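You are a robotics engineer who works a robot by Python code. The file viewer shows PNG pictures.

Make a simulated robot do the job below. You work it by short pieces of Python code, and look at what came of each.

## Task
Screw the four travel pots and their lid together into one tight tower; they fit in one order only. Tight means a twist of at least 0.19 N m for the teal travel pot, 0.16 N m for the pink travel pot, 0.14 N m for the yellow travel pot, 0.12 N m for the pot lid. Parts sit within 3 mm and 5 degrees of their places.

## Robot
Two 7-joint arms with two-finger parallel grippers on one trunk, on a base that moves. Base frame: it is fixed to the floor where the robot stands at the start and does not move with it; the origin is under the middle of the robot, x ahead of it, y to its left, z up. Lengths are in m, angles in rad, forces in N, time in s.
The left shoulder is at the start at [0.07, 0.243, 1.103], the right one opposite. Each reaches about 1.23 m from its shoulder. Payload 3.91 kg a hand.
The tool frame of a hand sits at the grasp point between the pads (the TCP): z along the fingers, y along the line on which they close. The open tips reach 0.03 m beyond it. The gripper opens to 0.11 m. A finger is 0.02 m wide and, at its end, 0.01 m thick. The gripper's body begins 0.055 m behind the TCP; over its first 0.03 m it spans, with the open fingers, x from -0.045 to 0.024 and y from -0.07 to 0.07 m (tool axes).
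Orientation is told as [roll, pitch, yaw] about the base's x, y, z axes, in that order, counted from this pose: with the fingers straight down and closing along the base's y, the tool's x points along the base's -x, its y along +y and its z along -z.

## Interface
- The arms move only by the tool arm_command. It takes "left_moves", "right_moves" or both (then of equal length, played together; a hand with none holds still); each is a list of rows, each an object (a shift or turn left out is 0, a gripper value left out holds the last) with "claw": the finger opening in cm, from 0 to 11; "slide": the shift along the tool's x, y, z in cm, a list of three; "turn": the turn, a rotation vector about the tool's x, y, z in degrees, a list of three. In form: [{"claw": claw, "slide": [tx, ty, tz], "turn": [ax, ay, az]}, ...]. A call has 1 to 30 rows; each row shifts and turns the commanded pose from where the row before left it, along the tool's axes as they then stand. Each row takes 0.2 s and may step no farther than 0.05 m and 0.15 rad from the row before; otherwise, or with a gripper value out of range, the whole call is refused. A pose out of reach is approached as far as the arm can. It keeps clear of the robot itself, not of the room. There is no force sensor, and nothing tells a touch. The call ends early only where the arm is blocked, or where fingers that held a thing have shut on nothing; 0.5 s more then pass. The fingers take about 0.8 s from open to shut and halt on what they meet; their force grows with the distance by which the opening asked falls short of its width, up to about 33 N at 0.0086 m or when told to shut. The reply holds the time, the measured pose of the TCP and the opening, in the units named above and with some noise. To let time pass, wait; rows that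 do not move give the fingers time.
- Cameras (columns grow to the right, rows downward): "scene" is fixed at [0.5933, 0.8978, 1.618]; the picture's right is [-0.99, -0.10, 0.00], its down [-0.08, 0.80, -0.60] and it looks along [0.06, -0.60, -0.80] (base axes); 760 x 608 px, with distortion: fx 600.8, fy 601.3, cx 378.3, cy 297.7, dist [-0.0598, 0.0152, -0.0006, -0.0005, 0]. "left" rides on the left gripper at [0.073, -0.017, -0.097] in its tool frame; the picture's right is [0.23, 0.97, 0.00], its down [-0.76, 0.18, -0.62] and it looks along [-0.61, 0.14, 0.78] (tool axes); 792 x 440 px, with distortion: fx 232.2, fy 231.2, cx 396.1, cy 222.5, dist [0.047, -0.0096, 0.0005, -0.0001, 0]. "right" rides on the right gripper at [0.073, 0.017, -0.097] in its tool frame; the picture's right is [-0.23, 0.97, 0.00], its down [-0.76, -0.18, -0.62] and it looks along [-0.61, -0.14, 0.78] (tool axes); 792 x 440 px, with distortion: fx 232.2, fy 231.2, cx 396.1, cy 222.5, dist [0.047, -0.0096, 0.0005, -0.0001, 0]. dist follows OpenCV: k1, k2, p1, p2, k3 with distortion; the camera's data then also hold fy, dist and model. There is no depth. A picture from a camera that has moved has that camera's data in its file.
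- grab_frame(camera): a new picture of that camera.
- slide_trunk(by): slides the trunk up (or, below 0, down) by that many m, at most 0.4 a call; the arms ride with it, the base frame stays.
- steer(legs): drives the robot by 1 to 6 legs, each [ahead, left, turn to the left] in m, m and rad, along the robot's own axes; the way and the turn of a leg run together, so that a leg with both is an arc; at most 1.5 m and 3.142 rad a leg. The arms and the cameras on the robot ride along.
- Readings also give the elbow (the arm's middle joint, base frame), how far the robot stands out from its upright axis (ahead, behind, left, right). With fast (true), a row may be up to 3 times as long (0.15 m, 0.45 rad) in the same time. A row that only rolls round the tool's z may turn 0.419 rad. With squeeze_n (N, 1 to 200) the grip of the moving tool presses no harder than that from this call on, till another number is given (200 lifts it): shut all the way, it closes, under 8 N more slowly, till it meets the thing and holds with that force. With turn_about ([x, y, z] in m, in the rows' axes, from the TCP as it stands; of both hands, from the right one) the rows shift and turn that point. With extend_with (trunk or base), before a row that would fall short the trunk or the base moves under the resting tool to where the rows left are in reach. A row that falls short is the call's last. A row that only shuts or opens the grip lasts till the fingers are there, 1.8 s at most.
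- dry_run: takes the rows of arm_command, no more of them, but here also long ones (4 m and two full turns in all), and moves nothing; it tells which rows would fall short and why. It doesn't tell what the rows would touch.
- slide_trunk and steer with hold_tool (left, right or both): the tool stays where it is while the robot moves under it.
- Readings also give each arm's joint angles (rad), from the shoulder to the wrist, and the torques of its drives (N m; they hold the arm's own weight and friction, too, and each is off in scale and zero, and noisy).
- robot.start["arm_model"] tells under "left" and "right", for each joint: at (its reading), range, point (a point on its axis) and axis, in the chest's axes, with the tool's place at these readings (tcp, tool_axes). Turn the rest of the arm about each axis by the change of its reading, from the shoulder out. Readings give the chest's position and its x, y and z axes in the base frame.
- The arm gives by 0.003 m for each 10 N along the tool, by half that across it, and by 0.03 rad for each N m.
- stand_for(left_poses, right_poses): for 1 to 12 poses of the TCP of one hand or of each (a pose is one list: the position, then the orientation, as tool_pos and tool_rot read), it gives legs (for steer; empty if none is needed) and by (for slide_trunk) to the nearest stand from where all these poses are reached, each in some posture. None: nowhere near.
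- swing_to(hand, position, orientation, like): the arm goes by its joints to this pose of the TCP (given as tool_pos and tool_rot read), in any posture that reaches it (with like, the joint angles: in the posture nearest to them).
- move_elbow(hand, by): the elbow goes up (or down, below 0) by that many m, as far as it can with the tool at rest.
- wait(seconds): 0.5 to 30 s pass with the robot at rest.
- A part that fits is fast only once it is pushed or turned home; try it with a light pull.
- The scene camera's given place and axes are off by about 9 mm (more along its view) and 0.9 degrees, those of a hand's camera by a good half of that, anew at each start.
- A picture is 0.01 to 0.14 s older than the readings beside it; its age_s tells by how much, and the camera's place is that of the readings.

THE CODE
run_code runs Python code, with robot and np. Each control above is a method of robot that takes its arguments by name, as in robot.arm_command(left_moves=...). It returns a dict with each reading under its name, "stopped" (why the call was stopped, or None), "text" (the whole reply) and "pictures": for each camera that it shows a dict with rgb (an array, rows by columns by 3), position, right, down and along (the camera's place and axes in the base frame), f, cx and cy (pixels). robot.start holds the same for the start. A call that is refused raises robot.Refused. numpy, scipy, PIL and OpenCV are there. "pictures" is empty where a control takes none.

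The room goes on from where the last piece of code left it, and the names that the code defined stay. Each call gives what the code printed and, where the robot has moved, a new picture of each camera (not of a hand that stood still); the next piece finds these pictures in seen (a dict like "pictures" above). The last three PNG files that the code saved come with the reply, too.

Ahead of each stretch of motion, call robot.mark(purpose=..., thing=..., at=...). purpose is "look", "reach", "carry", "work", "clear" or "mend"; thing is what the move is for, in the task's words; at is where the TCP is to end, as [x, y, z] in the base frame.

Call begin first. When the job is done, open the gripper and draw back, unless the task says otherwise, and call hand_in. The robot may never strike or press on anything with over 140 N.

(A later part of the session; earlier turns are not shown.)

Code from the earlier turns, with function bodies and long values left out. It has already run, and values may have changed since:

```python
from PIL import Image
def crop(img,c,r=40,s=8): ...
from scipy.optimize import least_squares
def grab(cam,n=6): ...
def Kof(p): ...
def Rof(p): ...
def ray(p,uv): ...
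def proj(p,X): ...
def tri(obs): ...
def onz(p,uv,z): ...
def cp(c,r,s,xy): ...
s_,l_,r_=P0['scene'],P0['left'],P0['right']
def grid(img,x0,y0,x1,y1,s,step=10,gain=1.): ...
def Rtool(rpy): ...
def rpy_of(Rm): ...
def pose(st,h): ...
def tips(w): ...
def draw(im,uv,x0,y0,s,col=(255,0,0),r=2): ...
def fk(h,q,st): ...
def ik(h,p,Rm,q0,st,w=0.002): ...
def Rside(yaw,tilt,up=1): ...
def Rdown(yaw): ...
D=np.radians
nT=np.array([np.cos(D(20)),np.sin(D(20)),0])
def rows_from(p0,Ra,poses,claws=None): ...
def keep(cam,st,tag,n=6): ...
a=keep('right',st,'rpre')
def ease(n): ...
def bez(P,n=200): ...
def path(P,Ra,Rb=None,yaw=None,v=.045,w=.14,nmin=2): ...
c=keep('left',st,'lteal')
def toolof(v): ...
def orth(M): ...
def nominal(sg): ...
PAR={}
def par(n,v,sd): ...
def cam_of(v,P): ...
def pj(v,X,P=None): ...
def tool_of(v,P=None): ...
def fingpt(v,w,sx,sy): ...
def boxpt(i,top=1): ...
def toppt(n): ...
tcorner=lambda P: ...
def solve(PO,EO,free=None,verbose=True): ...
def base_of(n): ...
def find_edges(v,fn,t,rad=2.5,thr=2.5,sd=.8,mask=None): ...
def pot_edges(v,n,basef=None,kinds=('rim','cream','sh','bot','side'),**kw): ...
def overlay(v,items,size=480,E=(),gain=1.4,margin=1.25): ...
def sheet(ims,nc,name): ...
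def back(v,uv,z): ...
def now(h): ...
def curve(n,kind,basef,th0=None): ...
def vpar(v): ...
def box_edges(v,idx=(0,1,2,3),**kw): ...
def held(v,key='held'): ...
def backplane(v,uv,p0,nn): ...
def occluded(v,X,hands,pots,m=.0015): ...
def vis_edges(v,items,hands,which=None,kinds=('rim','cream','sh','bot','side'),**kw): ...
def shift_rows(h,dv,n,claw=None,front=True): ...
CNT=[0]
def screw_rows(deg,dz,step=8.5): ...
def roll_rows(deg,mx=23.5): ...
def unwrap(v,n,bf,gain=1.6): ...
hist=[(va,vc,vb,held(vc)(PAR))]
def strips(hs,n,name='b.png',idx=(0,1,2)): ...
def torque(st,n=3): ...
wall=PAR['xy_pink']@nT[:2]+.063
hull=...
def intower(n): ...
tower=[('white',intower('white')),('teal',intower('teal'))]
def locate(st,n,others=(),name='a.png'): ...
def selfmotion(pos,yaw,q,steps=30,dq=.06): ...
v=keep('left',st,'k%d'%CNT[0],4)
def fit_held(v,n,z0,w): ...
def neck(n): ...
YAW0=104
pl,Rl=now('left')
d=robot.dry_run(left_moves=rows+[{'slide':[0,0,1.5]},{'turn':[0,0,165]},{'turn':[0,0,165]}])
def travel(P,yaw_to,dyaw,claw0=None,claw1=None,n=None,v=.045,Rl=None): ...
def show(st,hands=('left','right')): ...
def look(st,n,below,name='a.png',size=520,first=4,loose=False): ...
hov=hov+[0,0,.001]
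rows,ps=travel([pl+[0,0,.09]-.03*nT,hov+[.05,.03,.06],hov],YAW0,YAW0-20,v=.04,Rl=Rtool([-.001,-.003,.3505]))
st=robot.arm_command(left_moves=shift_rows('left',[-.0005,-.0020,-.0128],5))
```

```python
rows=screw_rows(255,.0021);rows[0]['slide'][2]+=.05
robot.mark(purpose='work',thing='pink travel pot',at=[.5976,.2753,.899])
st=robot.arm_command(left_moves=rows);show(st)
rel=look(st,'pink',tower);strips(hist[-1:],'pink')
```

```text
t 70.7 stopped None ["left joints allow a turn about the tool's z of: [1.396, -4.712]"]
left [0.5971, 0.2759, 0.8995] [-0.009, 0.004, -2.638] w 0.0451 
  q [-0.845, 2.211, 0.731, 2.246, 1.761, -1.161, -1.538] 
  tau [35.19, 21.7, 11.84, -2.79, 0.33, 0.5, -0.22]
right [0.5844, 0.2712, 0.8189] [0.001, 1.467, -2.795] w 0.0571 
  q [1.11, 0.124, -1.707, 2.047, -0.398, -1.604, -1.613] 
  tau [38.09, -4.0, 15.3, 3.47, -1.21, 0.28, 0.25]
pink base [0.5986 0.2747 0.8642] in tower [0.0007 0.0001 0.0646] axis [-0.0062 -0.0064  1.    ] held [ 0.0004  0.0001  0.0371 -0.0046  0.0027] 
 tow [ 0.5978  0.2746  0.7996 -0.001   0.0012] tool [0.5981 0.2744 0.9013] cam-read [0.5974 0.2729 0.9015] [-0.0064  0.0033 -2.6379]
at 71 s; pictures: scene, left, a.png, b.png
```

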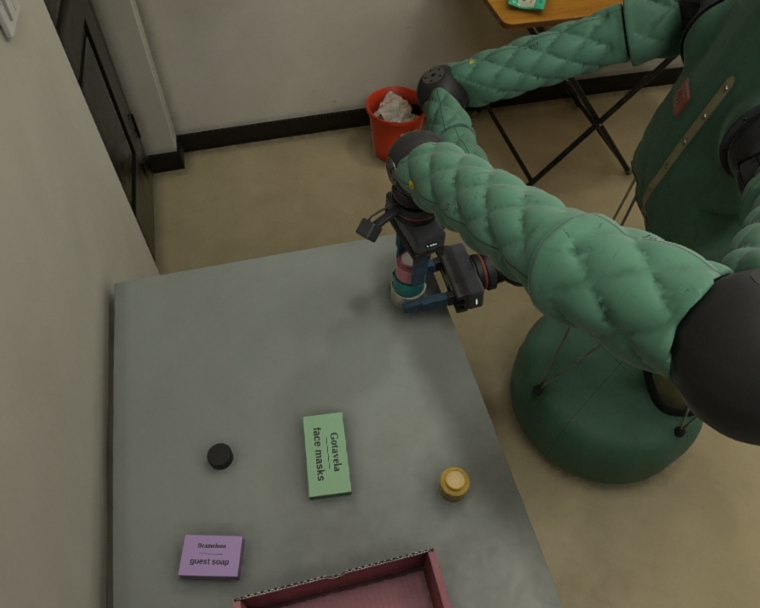

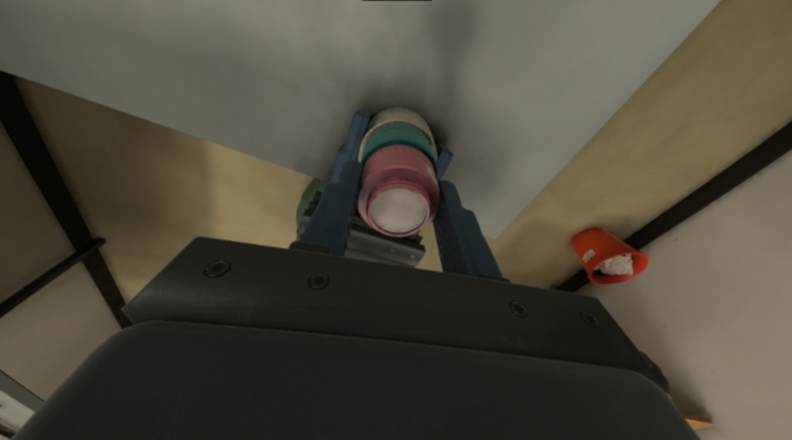

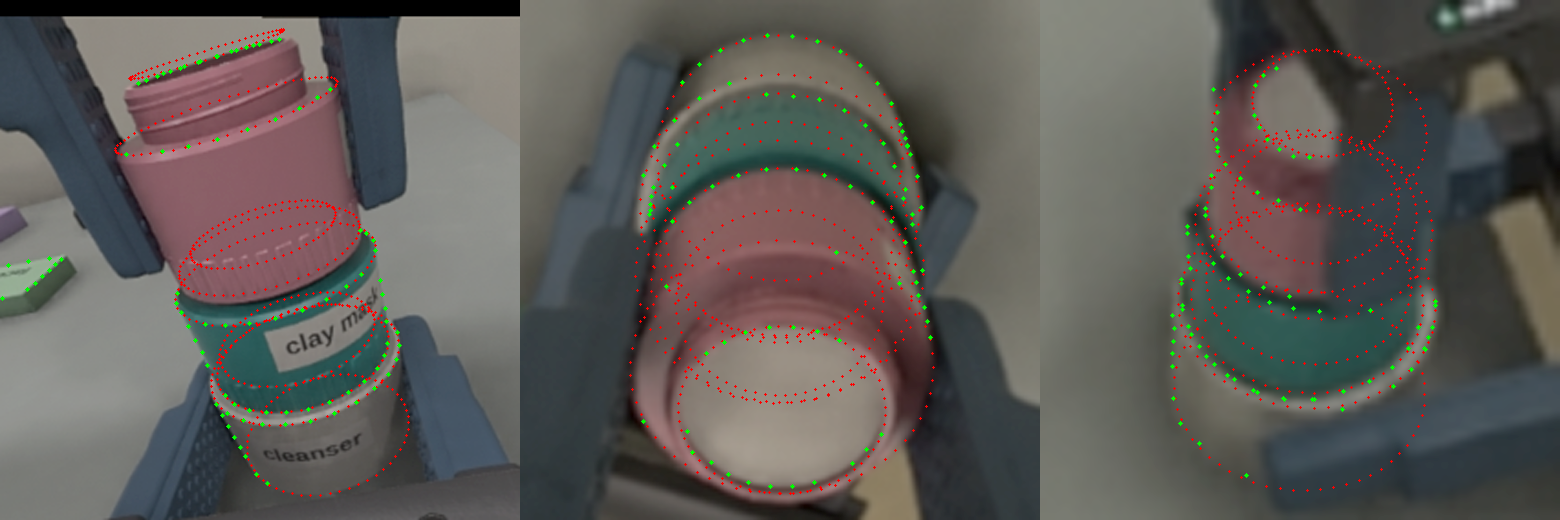

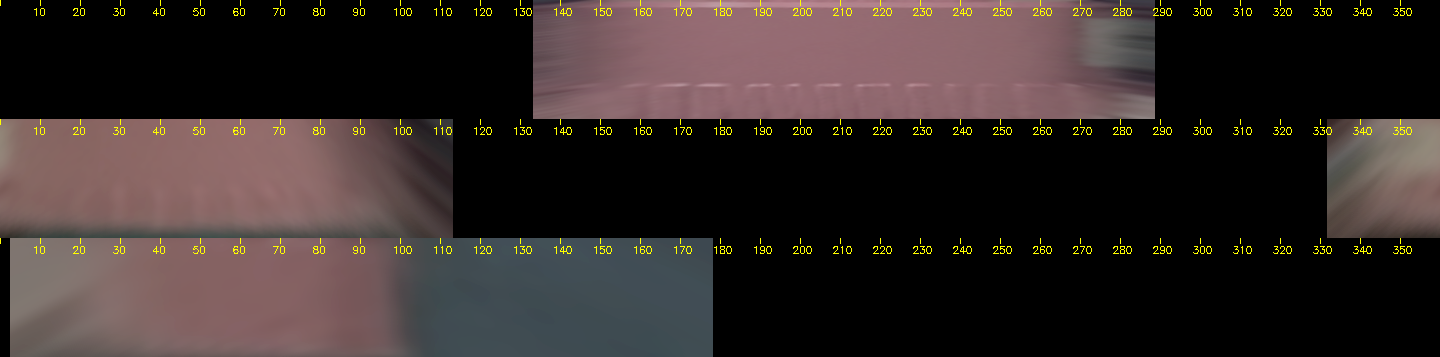

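```python
def vis_edges(v,items,hands,which=None,kinds=('rim','cream','sh','bot','side'),**kw):
    out=[]
    for n,bf in items:
        if which and n not in which: continue
        o,Q=(bf or base_of(n))(PAR);d=cam_of(v,PAR)[0]-o-[0,0,PAR['sh_'+n][1]];kk=kinds
        if d[2]/np.linalg.norm(d)<.25: kk=[k for k in kinds if k in('bot','side')]
        for e in pot_edges(v,n,bf,kinds=kk,**kw):
            ok=~occluded(v,e['fn'](PAR,e['t']),hands,[i for i in items if i[0]!=n])
            if ok.any(): out.append(dict(e,t=e['t'][ok],uv=e['uv'][ok],n=e['n'][ok]))
    return out
rows=screw_rows(68,.0005)+[{'claw':5.9,'slide':[0,0,-.1]},{'claw':5.9}]+roll_rows(-262)+[{'claw':0}]
print(len(rows),robot.dry_run(left_moves=rows)['text'])
robot.mark(purpose='work',thing='pink travel pot',at=[.5976,.2753,.899])
st=robot.arm_command(left_moves=rows);show(st)
rel=look(st,'pink',tower,loose=True);strips(hist[-1:],'pink')
```

```text
25 every row is in reach
t 76.9 stopped None ["left joints allow a turn about the tool's z of: [4.887, -1.222]"]
left [0.5968, 0.276, 0.8969] [-0.005, -0.001, 0.754] w 0.0453 
  q [-0.686, 2.353, 0.504, 2.248, 1.859, -0.965, 1.799] 
  tau [36.28, 21.98, 11.07, -4.35, 0.15, 0.12, -0.26]
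right [0.5844, 0.2713, 0.8189] [0.028, 1.468, -2.768] w 0.0571 
  q [1.112, 0.124, -1.709, 2.047, -0.398, -1.604, -1.614] 
  tau [38.32, -4.21, 14.63, 4.36, -1.25, 0.27, 0.2]
pink base [0.5981 0.275  0.8621] in tower [-0.0002 -0.      0.0625] axis [0.0028 0.0014 1.    ] held [ 0.0002  0.0001  0.0366 -0.0037  0.0041] 
 tow [ 0.5983  0.275   0.7997 -0.0004  0.0004] tool [0.5983 0.2751 0.8987] cam-read [0.5982 0.2756 0.8989] [-0.0034 -0.0015  0.7533]
at 77 s; pictures: scene, left, a.png, b.png
```

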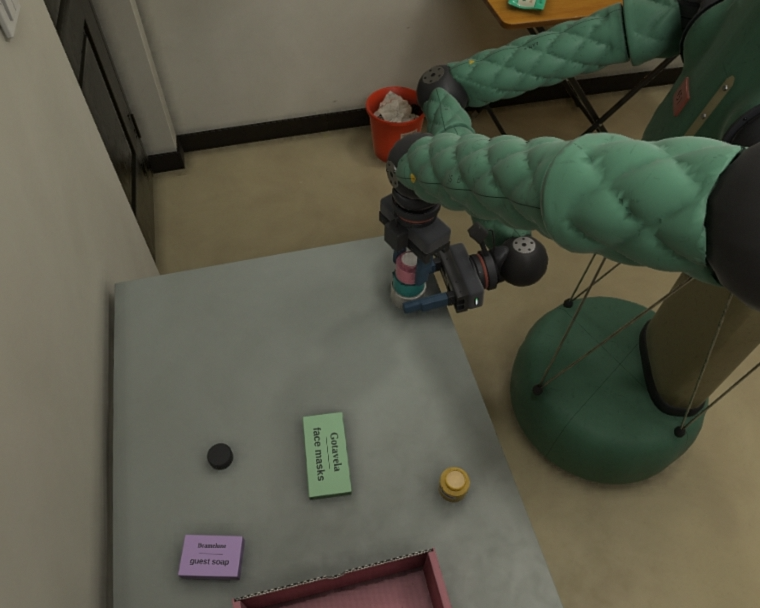

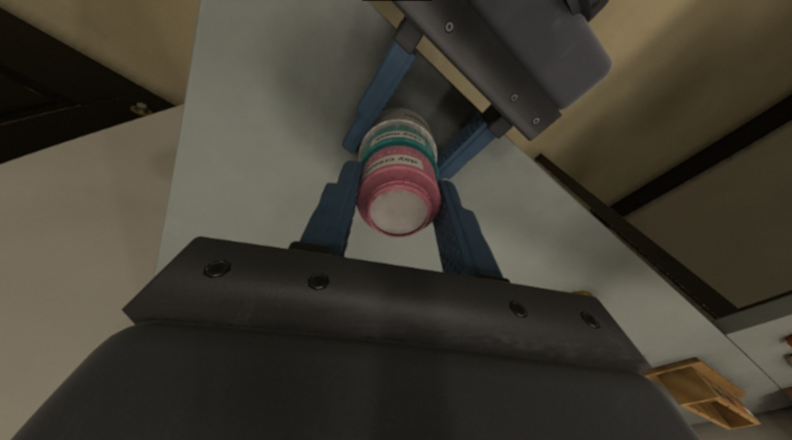

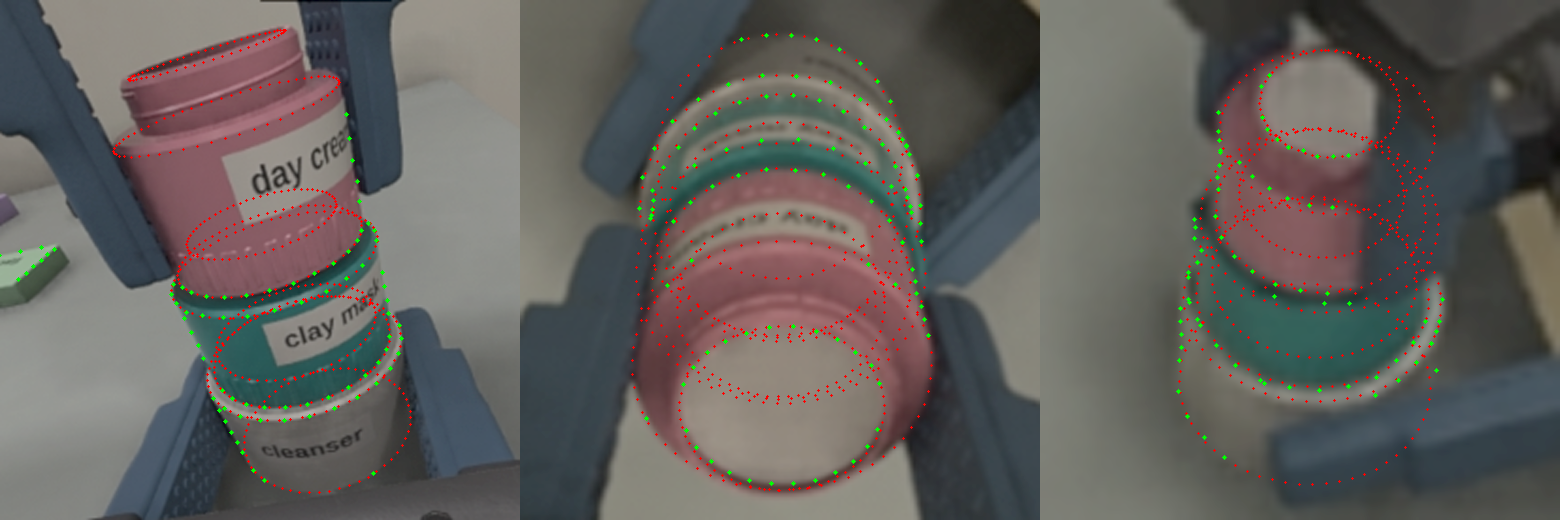

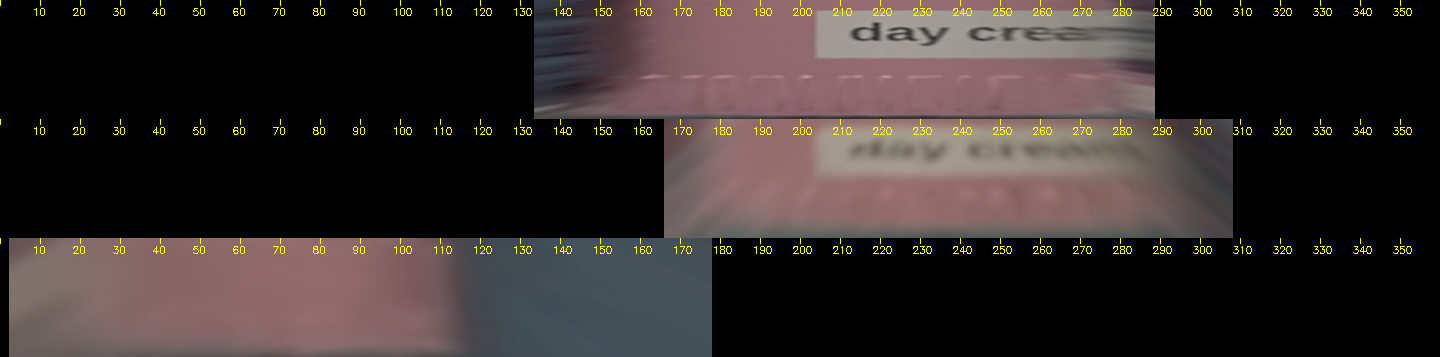

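```python
robot.mark(purpose='work',thing='pink travel pot',at=[.598,.275,.897])
st=robot.arm_command(left_moves=screw_rows(200,.0014));show(st,['left'])
if st['left_joint torques'][6]>-.5:
    st=robot.arm_command(left_moves=screw_rows(21,.0001,5.5));show(st,['left'])
torque(st)
rel=look(st,'pink',tower,loose=True);strips(hist[-2:],'pink')
```

```text
t 82.3 stopped None ["left joints allow a turn about the tool's z of: [1.396, -4.712]"]
left [0.5965, 0.2756, 0.8957] [-0.002, 0.001, -2.734] w 0.0453 
  q [-0.876, 2.192, 0.763, 2.248, 1.742, -1.178, -1.628] 
  tau [36.49, 22.1, 11.93, -2.32, 0.05, -0.05, -0.41]
t 83.5 stopped None ["left joints allow a turn about the tool's z of: [0.873, -5.061]"]
left [0.597, 0.2753, 0.8953] [-0.003, 0.0, -3.093] w 0.0452 
  q [-0.852, 2.208, 0.733, 2.246, 1.756, -1.155, -1.993] 
  tau [34.52, 21.78, 11.09, -2.16, 0.16, 0.04, -0.54]
tau7 [-0.54, -0.65, -0.6, -0.6] mean -0.598
pink base [0.5985 0.2751 0.8603] in tower [0.0003 0.0001 0.0605] axis [-0.0046  0.002   1.    ] held [ 0.0006 -0.0002  0.0355 -0.0056  0.0036] 
 tow [ 0.5981  0.2749  0.7998 -0.0008  0.    ] tool [0.5979 0.2748 0.8958] cam-read [0.5965 0.2745 0.8967] [-0.0029 -0.0002 -3.0932]
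at 85 s; pictures: scene, left, a.png, b.png
```

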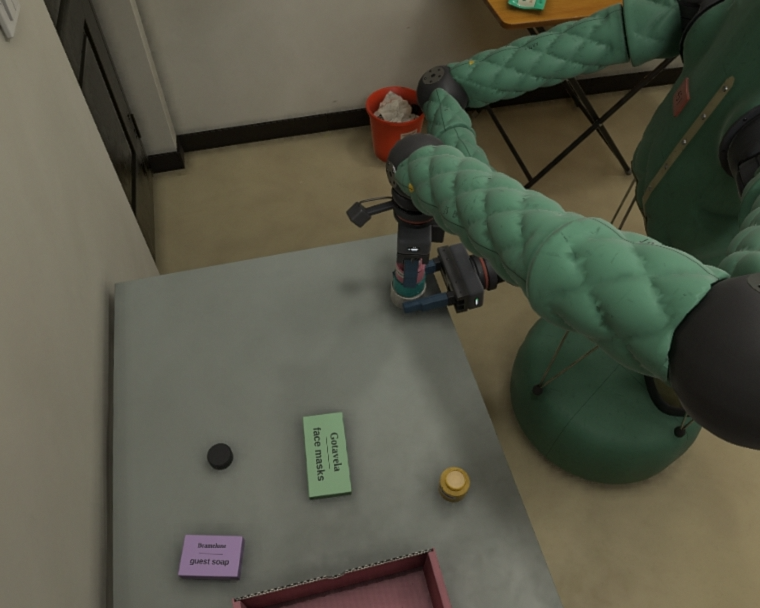

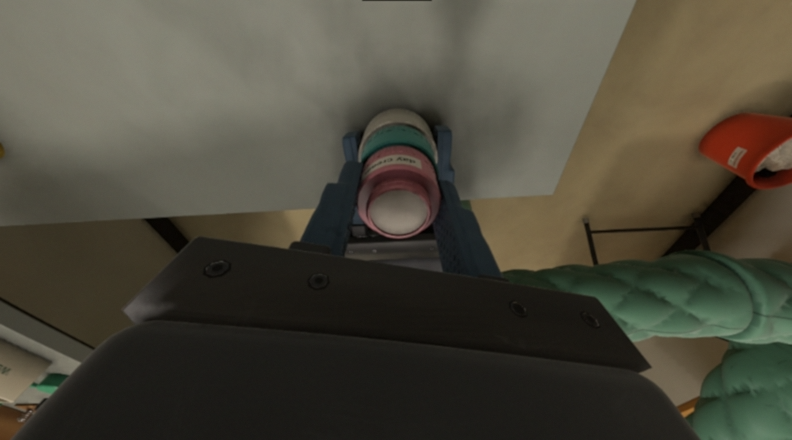

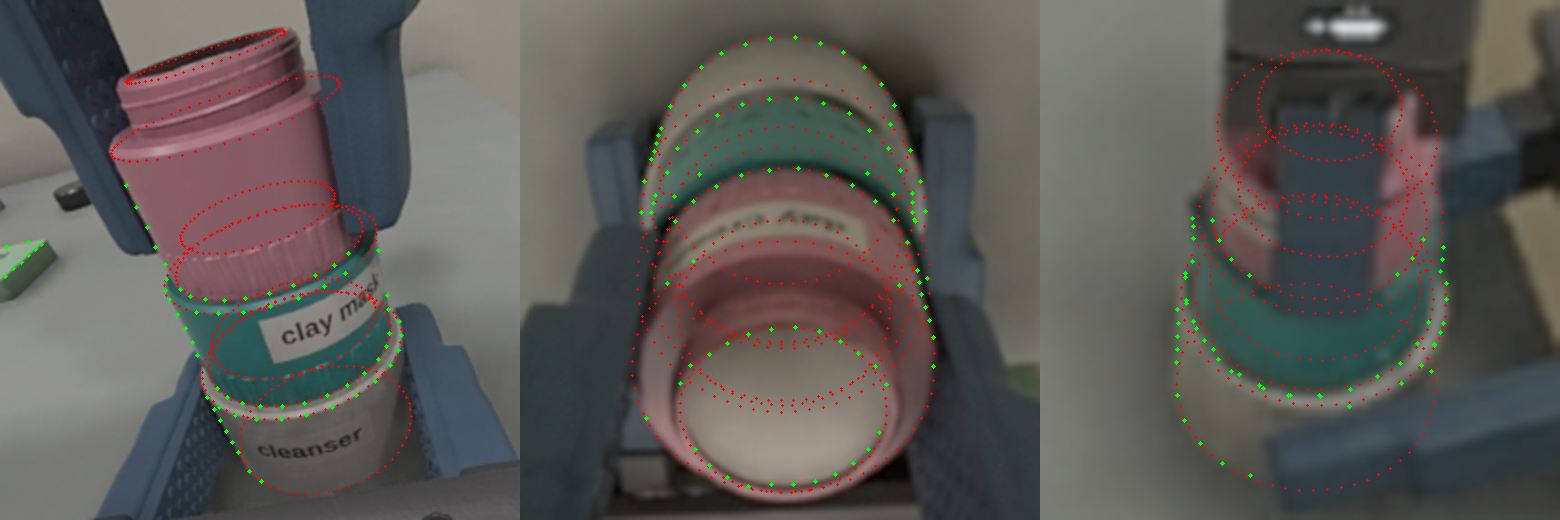

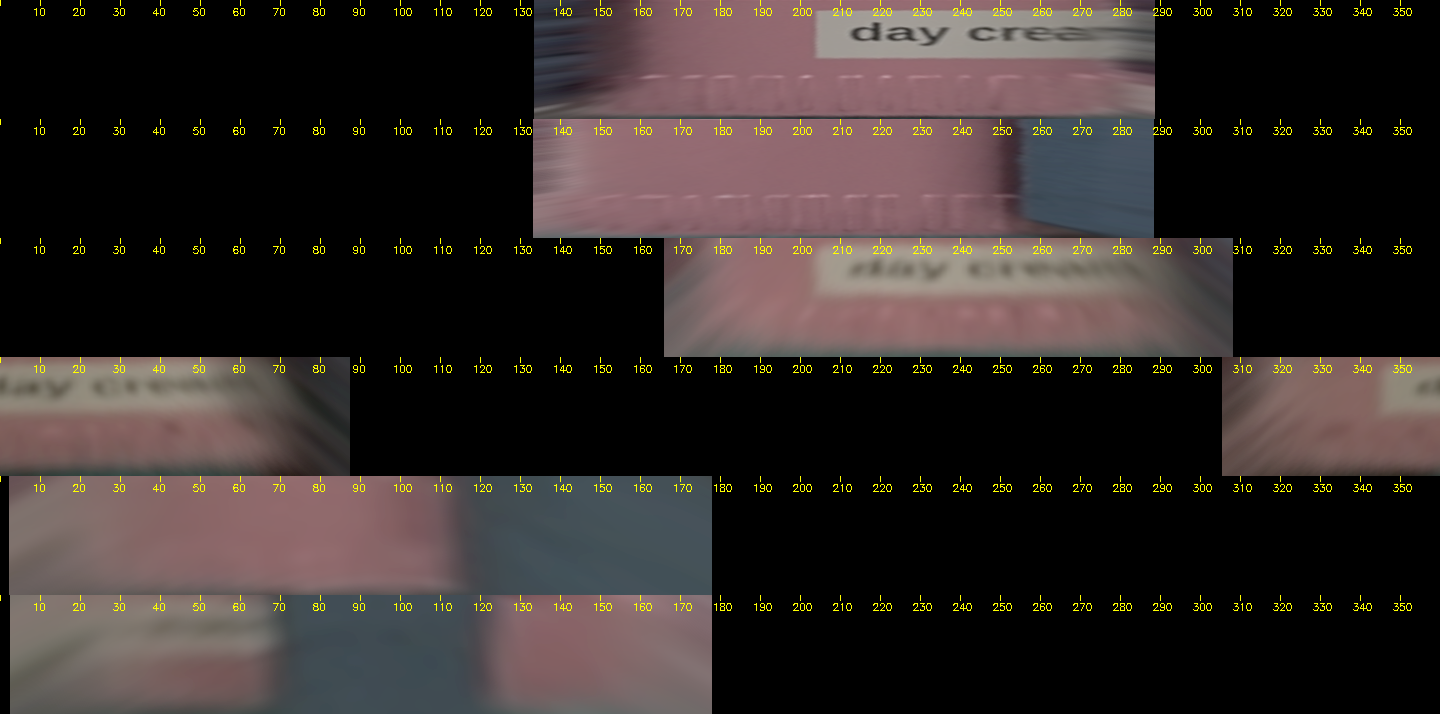

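```python
par('z_pink',.0606,.0005);tower.append(('pink',intower('pink')))
def tri2(ob):
    r=least_squares(lambda X:np.concatenate([pj(v,X)[0]-uv for v,uv in ob]),[.55,.7,.85]);return r.x,r.fun
Xc,e=tri2([(s_,(433,550)),(l_,(434,174)),(a,(31,156))]);print('carton corner',Xc,e,np.linalg.norm(Xc[:2]-PAR['xy_yellow']))
pl,Rl=now('left');y0=np.degrees(rpy_of(Rl)[2])-.5;Rl=Rtool([-.002,0,D(y0)])
goal=np.r_[PAR['xy_yellow'],.882]
rows,ps=travel([pl+[0,0,.10],pl+[0,0,.11],goal+[0,-.02,.08],goal],-25,-25-y0,6.3,5.8,Rl=Rl)
rows=[{'claw':6.3}]+rows
print(len(rows),np.array([p for p,_ in ps])[:7]);d=robot.dry_run(left_moves=rows+[{'slide':[0,0,4.5]}]);print(d['text'])
if 'every row' in d['text'] and np.linalg.norm(Xc[:2]-PAR['xy_yellow'])>.1:
    robot.mark(purpose='clear',thing='pink travel pot',at=pl.tolist())
    st=robot.arm_command(left_moves=rows[:1])
    robot.mark(purpose='reach',thing='yellow travel pot',at=goal.tolist())
    st=robot.arm_command(left_moves=rows[1:]);show(st)
    Lp,v=locate(st,'yellow')
```

```text
carton corner [0.541  0.7016 0.8733] [-0.9782 -1.4951  1.9931  0.354  -0.256   1.0827] 0.10649664394193209
24 [[0.5965 0.2745 0.907 ]
 [0.5964 0.2748 0.9195]
 [0.5961 0.2759 0.934 ]
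 [0.595  0.2797 0.9498]
 [0.5924 0.2893 0.9644]
 [0.588  0.3052 0.9739]
 [0.5828 0.3244 0.9783]]
every row is in reach
t 90.7 stopped None ["left joints allow a turn about the tool's z of: [2.967, -2.967]"]
left [0.5153, 0.5996, 0.8792] [0.001, 0.0, -0.437] w 0.06 
  q [-0.36, 1.297, 0.52, 2.152, 1.422, -1.827, 0.003] 
  tau [15.78, 49.75, 12.78, 4.87, 0.29, -0.23, -0.36]
right [0.5842, 0.2717, 0.819] [0.041, 1.466, -2.748] w 0.0571 
  q [1.112, 0.129, -1.709, 2.049, -0.396, -1.595, -1.613] 
  tau [39.15, -2.2, 15.8, 3.08, -1.56, -0.32, 0.49]
tool [0.5168 0.5984 0.8788] [ 0.0024 -0.0013 -0.438 ] yellow in tool [ 0.0045 -0.0015  0.079 ]
at 91 s; pictures: scene, left, a.png
```

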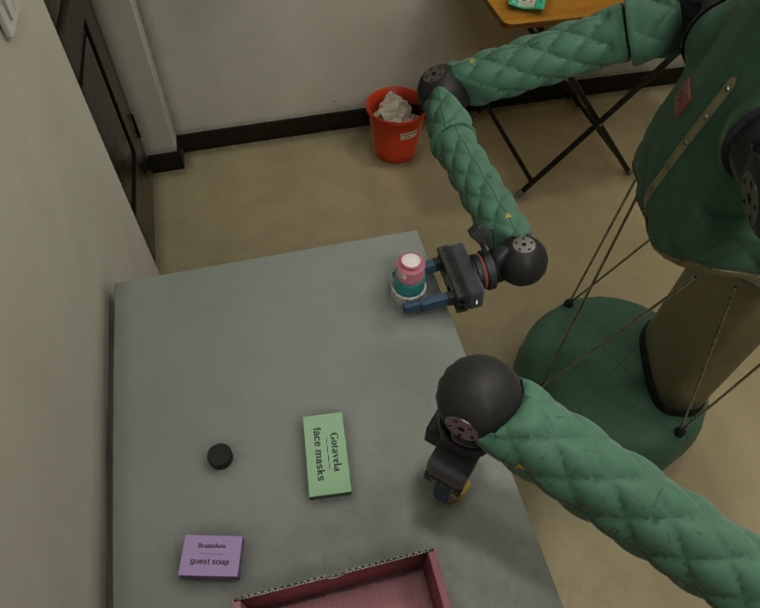

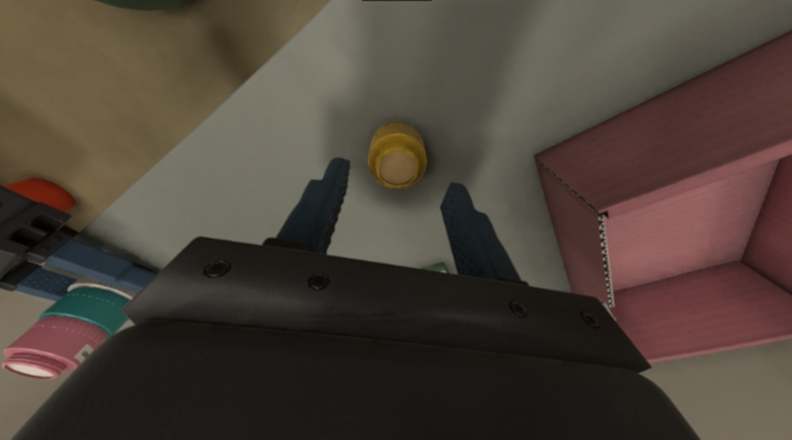

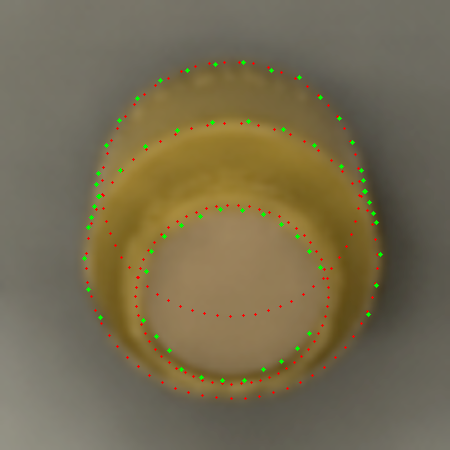

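```python
print(st['left_elbow'],st['stands out'])
PAR['sh_yellow']=np.array([.0201,.0271,.0118,.0357])
Lp,v=locate(st,'yellow')
print('second table corner',back(l_,(566,39),.8),back(l_,(577,0),.8))
q,e=ik('left',fk('left',st['left_joint angles'],st)[0]-[0,0,.04],Rdown(D(-25)),np.array(st['left_joint angles']),st);print(q,fk('left',q,st)[2][3])
a8=keep('right',st,'lyel');b8=keep('scene',st,'lyel');c8=v
ks=[vpar(a8)];par('tow',np.r_[PAR['tow'][:2],PAR['zt'],0,0],[.002,.002,.0003,.006,.006])
for it,rad in enumerate([3,2,1.5]):
    E=[e for w in(a8,b8) for e in vis_edges(w,tower+[('lid',None)],[(a8,.0571)],rad=rad if w is a8 else 1.5)]+box_edges(a8,rad=1.5)
    solve([],E,ks+['tow','z_teal','z_pink'],verbose=it==2)
sheet([overlay(w,tower,500,E,margin=1.1) for w in(a8,b8)]+[overlay(c8,[('yellow',None)],500)],3,'a.png')
```

```text
[0.0549, 0.7694, 0.9531] [0.654, 0.27, 0.863, 0.354]
tool [0.5169 0.5985 0.8794] [ 0.0022 -0.0002 -0.438 ] yellow in tool [ 0.0045 -0.0016  0.0796]
second table corner [0.331  0.8337 0.8   ] [0.2932 0.8202 0.8   ]
[-0.3831  1.2762  0.4712  2.1431  1.3756 -1.7778 -0.0072] [0.0476 0.7677 0.9389]
cost 18.883782985841226 281
d_right_lyel [-0.0001  0.0005  0.0005 -0.0005 -0.0018 -0.0011] +- [0.3 0.4 0.4 1.3 1.7 1. ]
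tow [ 0.5977  0.2756  0.7997 -0.0034  0.0025] +- [0.3 0.4 0.3 3.3 3.4]
z_teal [0.0329] +- [0.2]
z_pink [0.0607] +- [0.2]
at 91 s; pictures: a.png
```

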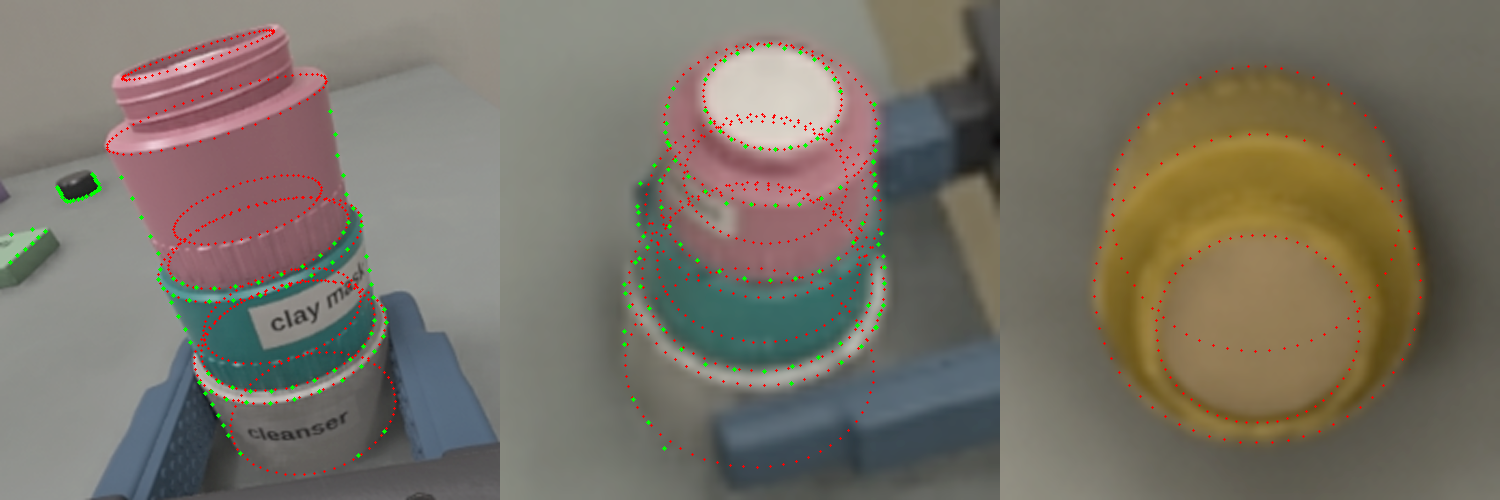

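```python
im=grid(c['rgb'],620,320,792,440,8,20,1.4)
for z in(.8,.85,.9):
    draw(im,pj(c,[[.05,.77,z]]),620,320,8,(255,0,0),5)
Image.fromarray(im).save('a.png')
for uv in[(650,358),(790,350),(660,372),(724,372),(742,385)]:
    print(uv,back(c,uv,.8),back(c,uv,.83))
```

```text
(650, 358) [0.2048 0.7504 0.8   ] [0.2923 0.6951 0.83  ]
(790, 350) [0.0001 0.6629 0.8   ] [0.1187 0.6209 0.83  ]
(660, 372) [0.1302 0.7995 0.8   ] [0.229  0.7368 0.83  ]
(724, 372) [0.0125 0.7664 0.8   ] [0.1292 0.7087 0.83  ]
(742, 385) [-0.0995  0.8132  0.8   ] [0.0342 0.7484 0.83  ]
at 91 s; pictures: a.png
```

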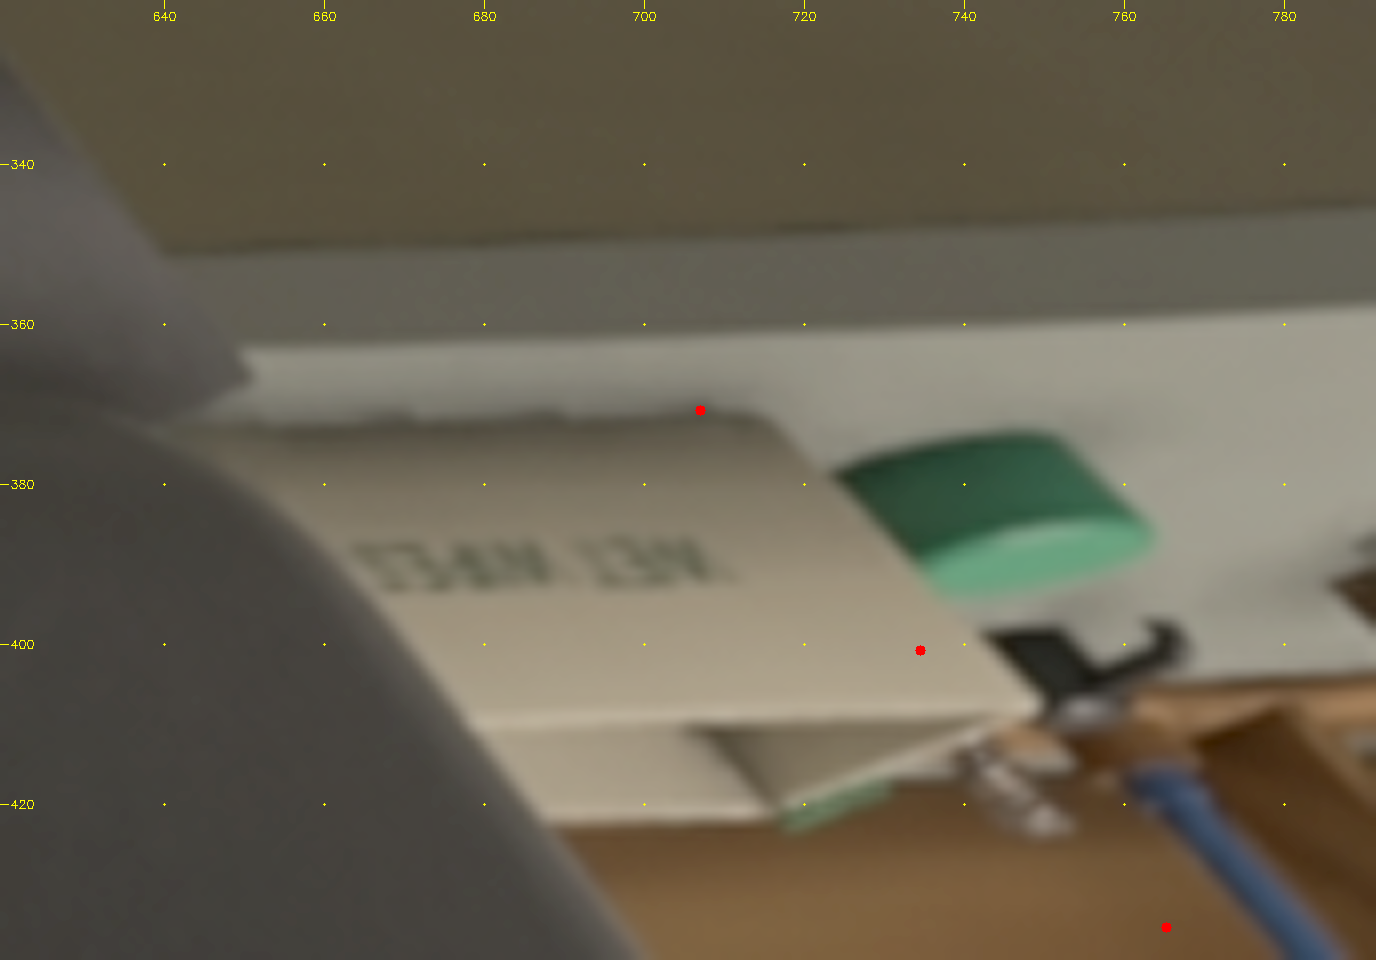

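```python
robot.mark(purpose='reach',thing='yellow travel pot',at=[.5122,.5991,.839])
st=robot.move_elbow(hand='left',by=.12);show(st,['left']);print(st['left_elbow'])
Lp,v=locate(st,'yellow');p,Rm=tool_of(v)
rows=shift_rows('left',np.r_[PAR['xy_yellow'],PAR['zt'][0]+.0392]-p,5,5.6)
d=robot.dry_run(left_moves=rows);print(d['text'])
if 'every row' in d['text'] and st['left_elbow'][2]>1.03:
    st=robot.arm_command(left_moves=rows);show(st,['left']);print(st['left_elbow'])
    Lp,v=locate(st,'yellow')
```

```text
t 93.3 stopped None ['left hand out of reach, approached as far as the arm can: row 1']
left [0.5151, 0.5991, 0.8795] [0.004, -0.002, -0.443] w 0.06 
  q [-1.077, 1.44, 1.105, 2.152, 1.522, -1.62, 0.023] 
  tau [16.84, 26.07, 13.71, 2.38, 0.18, -0.31, -0.35]
[0.047, 0.7833, 1.0492]
tool [0.5164 0.5981 0.8807] [ 0.0027 -0.0012 -0.4411] yellow in tool [ 0.0043 -0.0011  0.0809]
every row is in reach
t 94.6 stopped None ["left joints allow a turn about the tool's z of: [2.967, -2.967]"]
left [0.5107, 0.5999, 0.8387] [0.002, -0.001, -0.443] w 0.056 
  q [-0.934, 1.414, 0.897, 2.152, 1.461, -1.581, 0.016] 
  tau [15.55, 32.51, 14.27, 4.47, 0.28, -0.15, -0.26]
[0.0404, 0.7817, 1.0339]
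tool [0.5123 0.5991 0.8385] [ 0.0021 -0.0009 -0.441 ] yellow in tool [ 0.0001 -0.0002  0.0387]
at 95 s; pictures: scene, left, a.png
```

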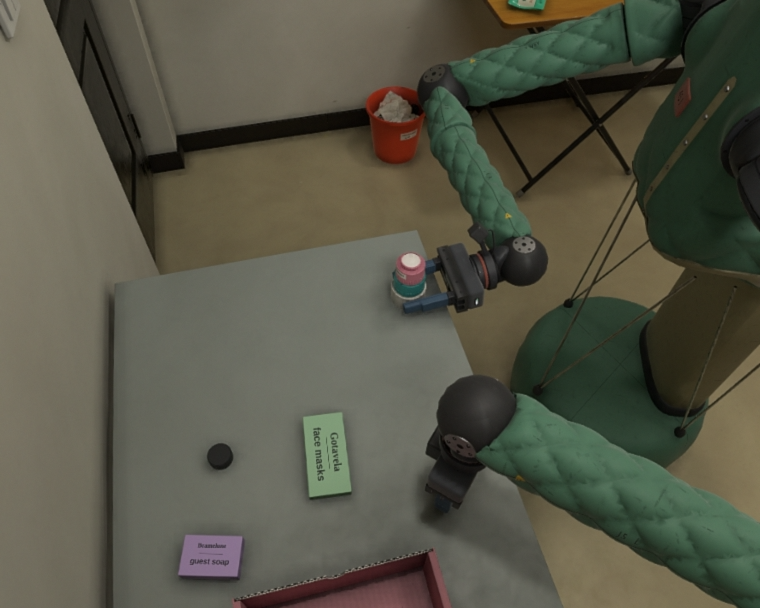

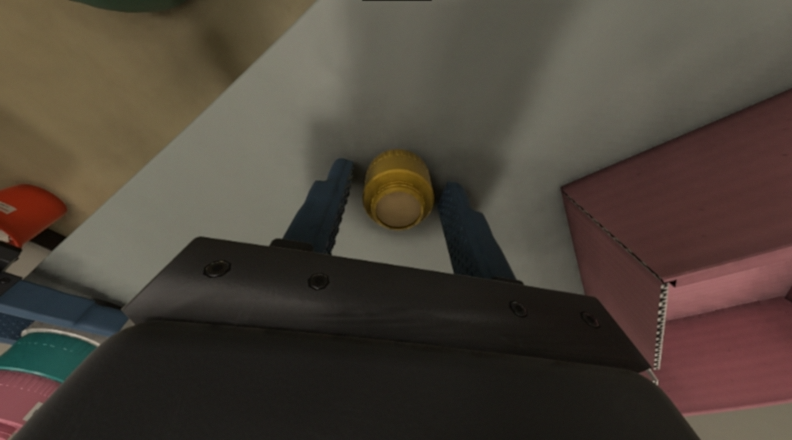

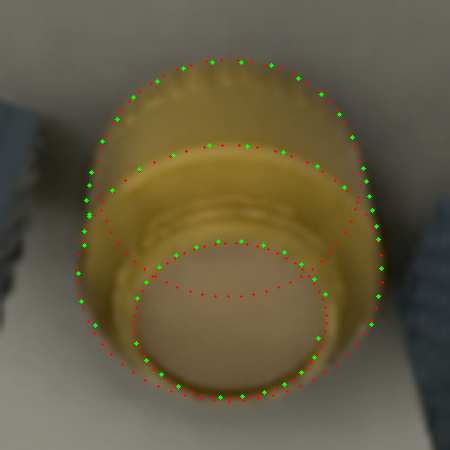

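```python
Rcmd=tool_of(v)[1]
st=robot.arm_command(left_moves=[{'claw':0}],squeeze_n=18);show(st,['left'])
CNT[0]+=1;v=keep('left',st,'k%d'%CNT[0],4)
fit_held(v,'yellow',.0387,st['left_grip_width'])
YAW0=98
hov=neck('pink')+[0,0,.010]-Rdown(D(YAW0))@PAR['held'][:3]
pl,Rl=now('left')
rows,ps=travel([pl+[0,-.01,.13],hov+[-.01,.05,.06],hov],YAW0,YAW0+25.2,v=.04,Rl=Rcmd)
print(hov,len(rows),np.array([p for p,_ in ps])[[0,1,2,-4,-3,-2,-1]])
d=robot.dry_run(left_moves=rows+[{'slide':[0,0,1.5]},{'turn':[0,0,160]},{'turn':[0,0,160]}]);print(d['text'])
if 'every row' in d['text'] and .037<st['left_grip_width']<.041:
    robot.mark(purpose='carry',thing='yellow travel pot',at=hov.tolist())
    st=robot.arm_command(left_moves=rows);show(st);print(st['left_elbow'])
    rel=look(st,'yellow',tower)
```

```text
t 95.8 stopped None ["left joints allow a turn about the tool's z of: [2.967, -2.967]"]
left [0.511, 0.5998, 0.8391] [-0.002, -0.002, -0.442] w 0.0392 
  q [-0.932, 1.412, 0.897, 2.152, 1.463, -1.58, 0.014] 
  tau [15.78, 33.6, 13.37, 3.0, 0.34, -0.3, -0.21]
held yellow [ 0.0005 -0.0002  0.0377  0.001  -0.0023]
[0.5977 0.2764 0.9439] 18 [[0.5117 0.5967 0.8518]
 [0.5127 0.5921 0.8671]
 [0.5148 0.5835 0.8839]
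 [0.5879 0.317  0.966 ]
 [0.5923 0.2995 0.9601]
 [0.5957 0.2858 0.9524]
 [0.5977 0.2764 0.9439]]
every row is in reach
t 99.9 stopped None ["left joints allow a turn about the tool's z of: [5.76, -0.175]"]
left [0.5963, 0.28, 0.9431] [0.001, 0.001, 1.709] w 0.0392 
  q [-0.819, 2.162, 0.812, 2.241, 1.82, -1.255, 2.777] 
  tau [35.51, 22.55, 12.81, -4.67, 0.24, -0.14, -0.24]
right [0.5841, 0.2714, 0.8189] [0.04, 1.467, -2.751] w 0.0571 
  q [1.114, 0.126, -1.709, 2.051, -0.396, -1.599, -1.616] 
  tau [40.21, -1.9, 16.28, 4.04, -1.24, -0.26, 0.4]
[0.3243, 0.6785, 1.2864]
yellow base [0.5975 0.2794 0.9064] in tower [-0.0003  0.0034  0.1069] axis [ 0.0007 -0.0033  1.    ] held [ 0.0003 -0.0002  0.038  -0.0004 -0.0029] 
 tow [ 0.5978  0.2757  0.7995 -0.0031  0.0004] tool [0.5973 0.2798 0.9444] cam-read [0.5963 0.2791 0.9458] [0.0006 0.001  1.7092]
at 100 s; pictures: scene, left, a.png
```

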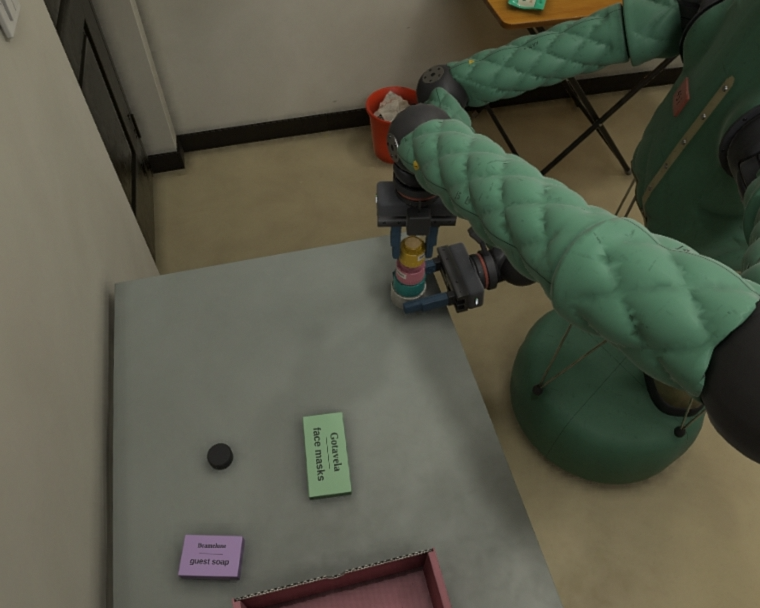

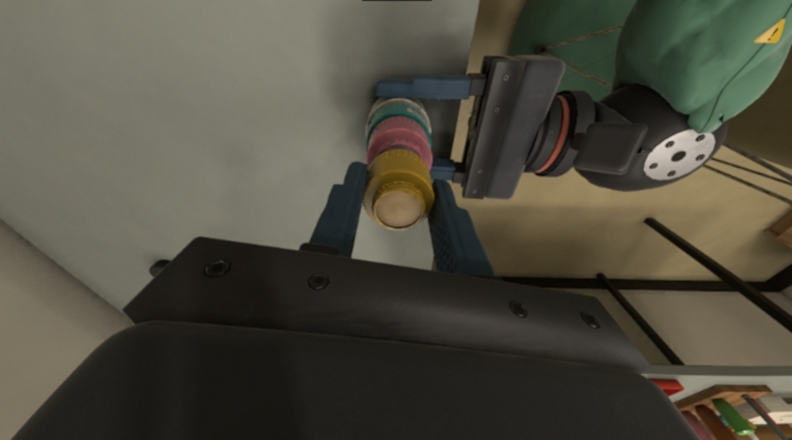

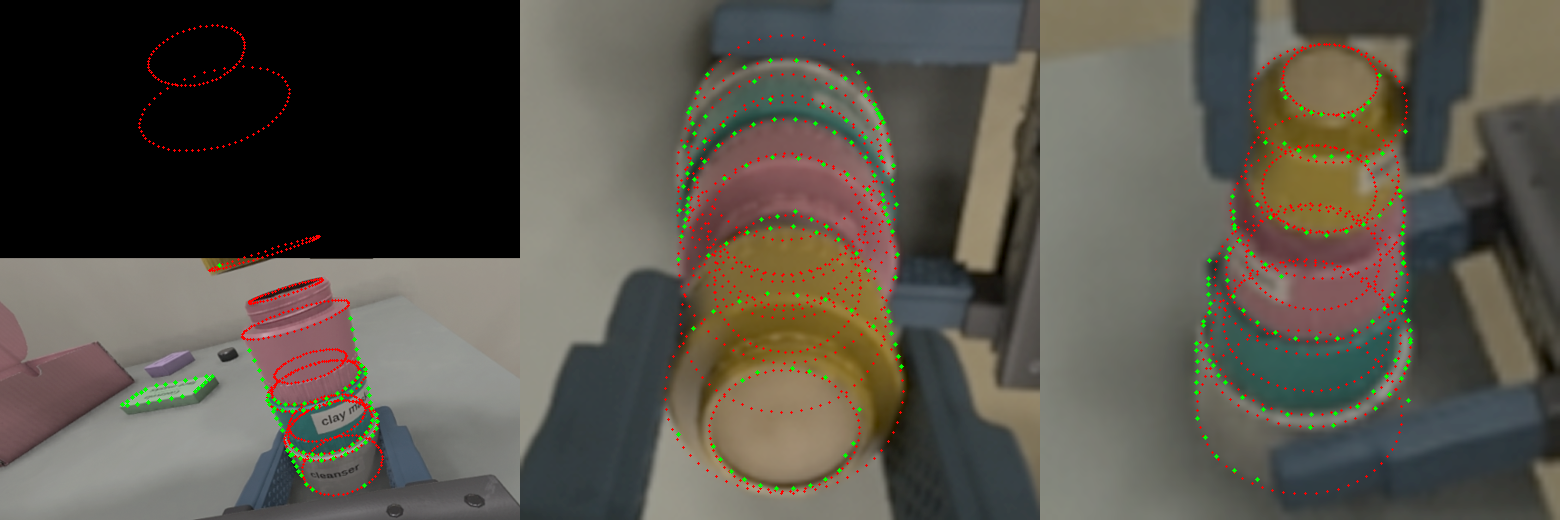

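```python
robot.mark(purpose='carry',thing='yellow travel pot',at=[.5977,.2765,.930])
st=robot.arm_command(left_moves=shift_rows('left',[.0004,-.0031,-.0155],6));show(st)
rel=look(st,'yellow',tower);strips(hist[-1:],'yellow')
```

```text
t 101.4 stopped None ["left joints allow a turn about the tool's z of: [5.76, -0.175]"]
left [0.5957, 0.2758, 0.9309] [-0.001, 0.001, 1.707] w 0.0392 
  q [-0.815, 2.187, 0.773, 2.243, 1.81, -1.213, 2.784] 
  tau [30.35, 22.3, 8.64, -3.56, 0.26, -0.17, -0.31]
right [0.584, 0.2717, 0.8188] [0.028, 1.464, -2.761] w 0.0571 
  q [1.112, 0.126, -1.71, 2.047, -0.396, -1.597, -1.614] 
  tau [38.71, -1.62, 16.94, 2.86, -1.74, -0.35, 0.55]
yellow base [0.5973 0.2757 0.8942] in tower [-0.0001 -0.0002  0.0945] axis [-0.0008 -0.0016  1.    ] held [ 0.0002 -0.0001  0.0382  0.0012 -0.0031] 
 tow [ 0.5975  0.2757  0.7997 -0.0019 -0.001 ] tool [0.5972 0.276  0.9324] cam-read [0.5959 0.2758 0.9347] [0.0003 0.0009 1.7068]
at 101 s; pictures: scene, left, a.png, b.png
```

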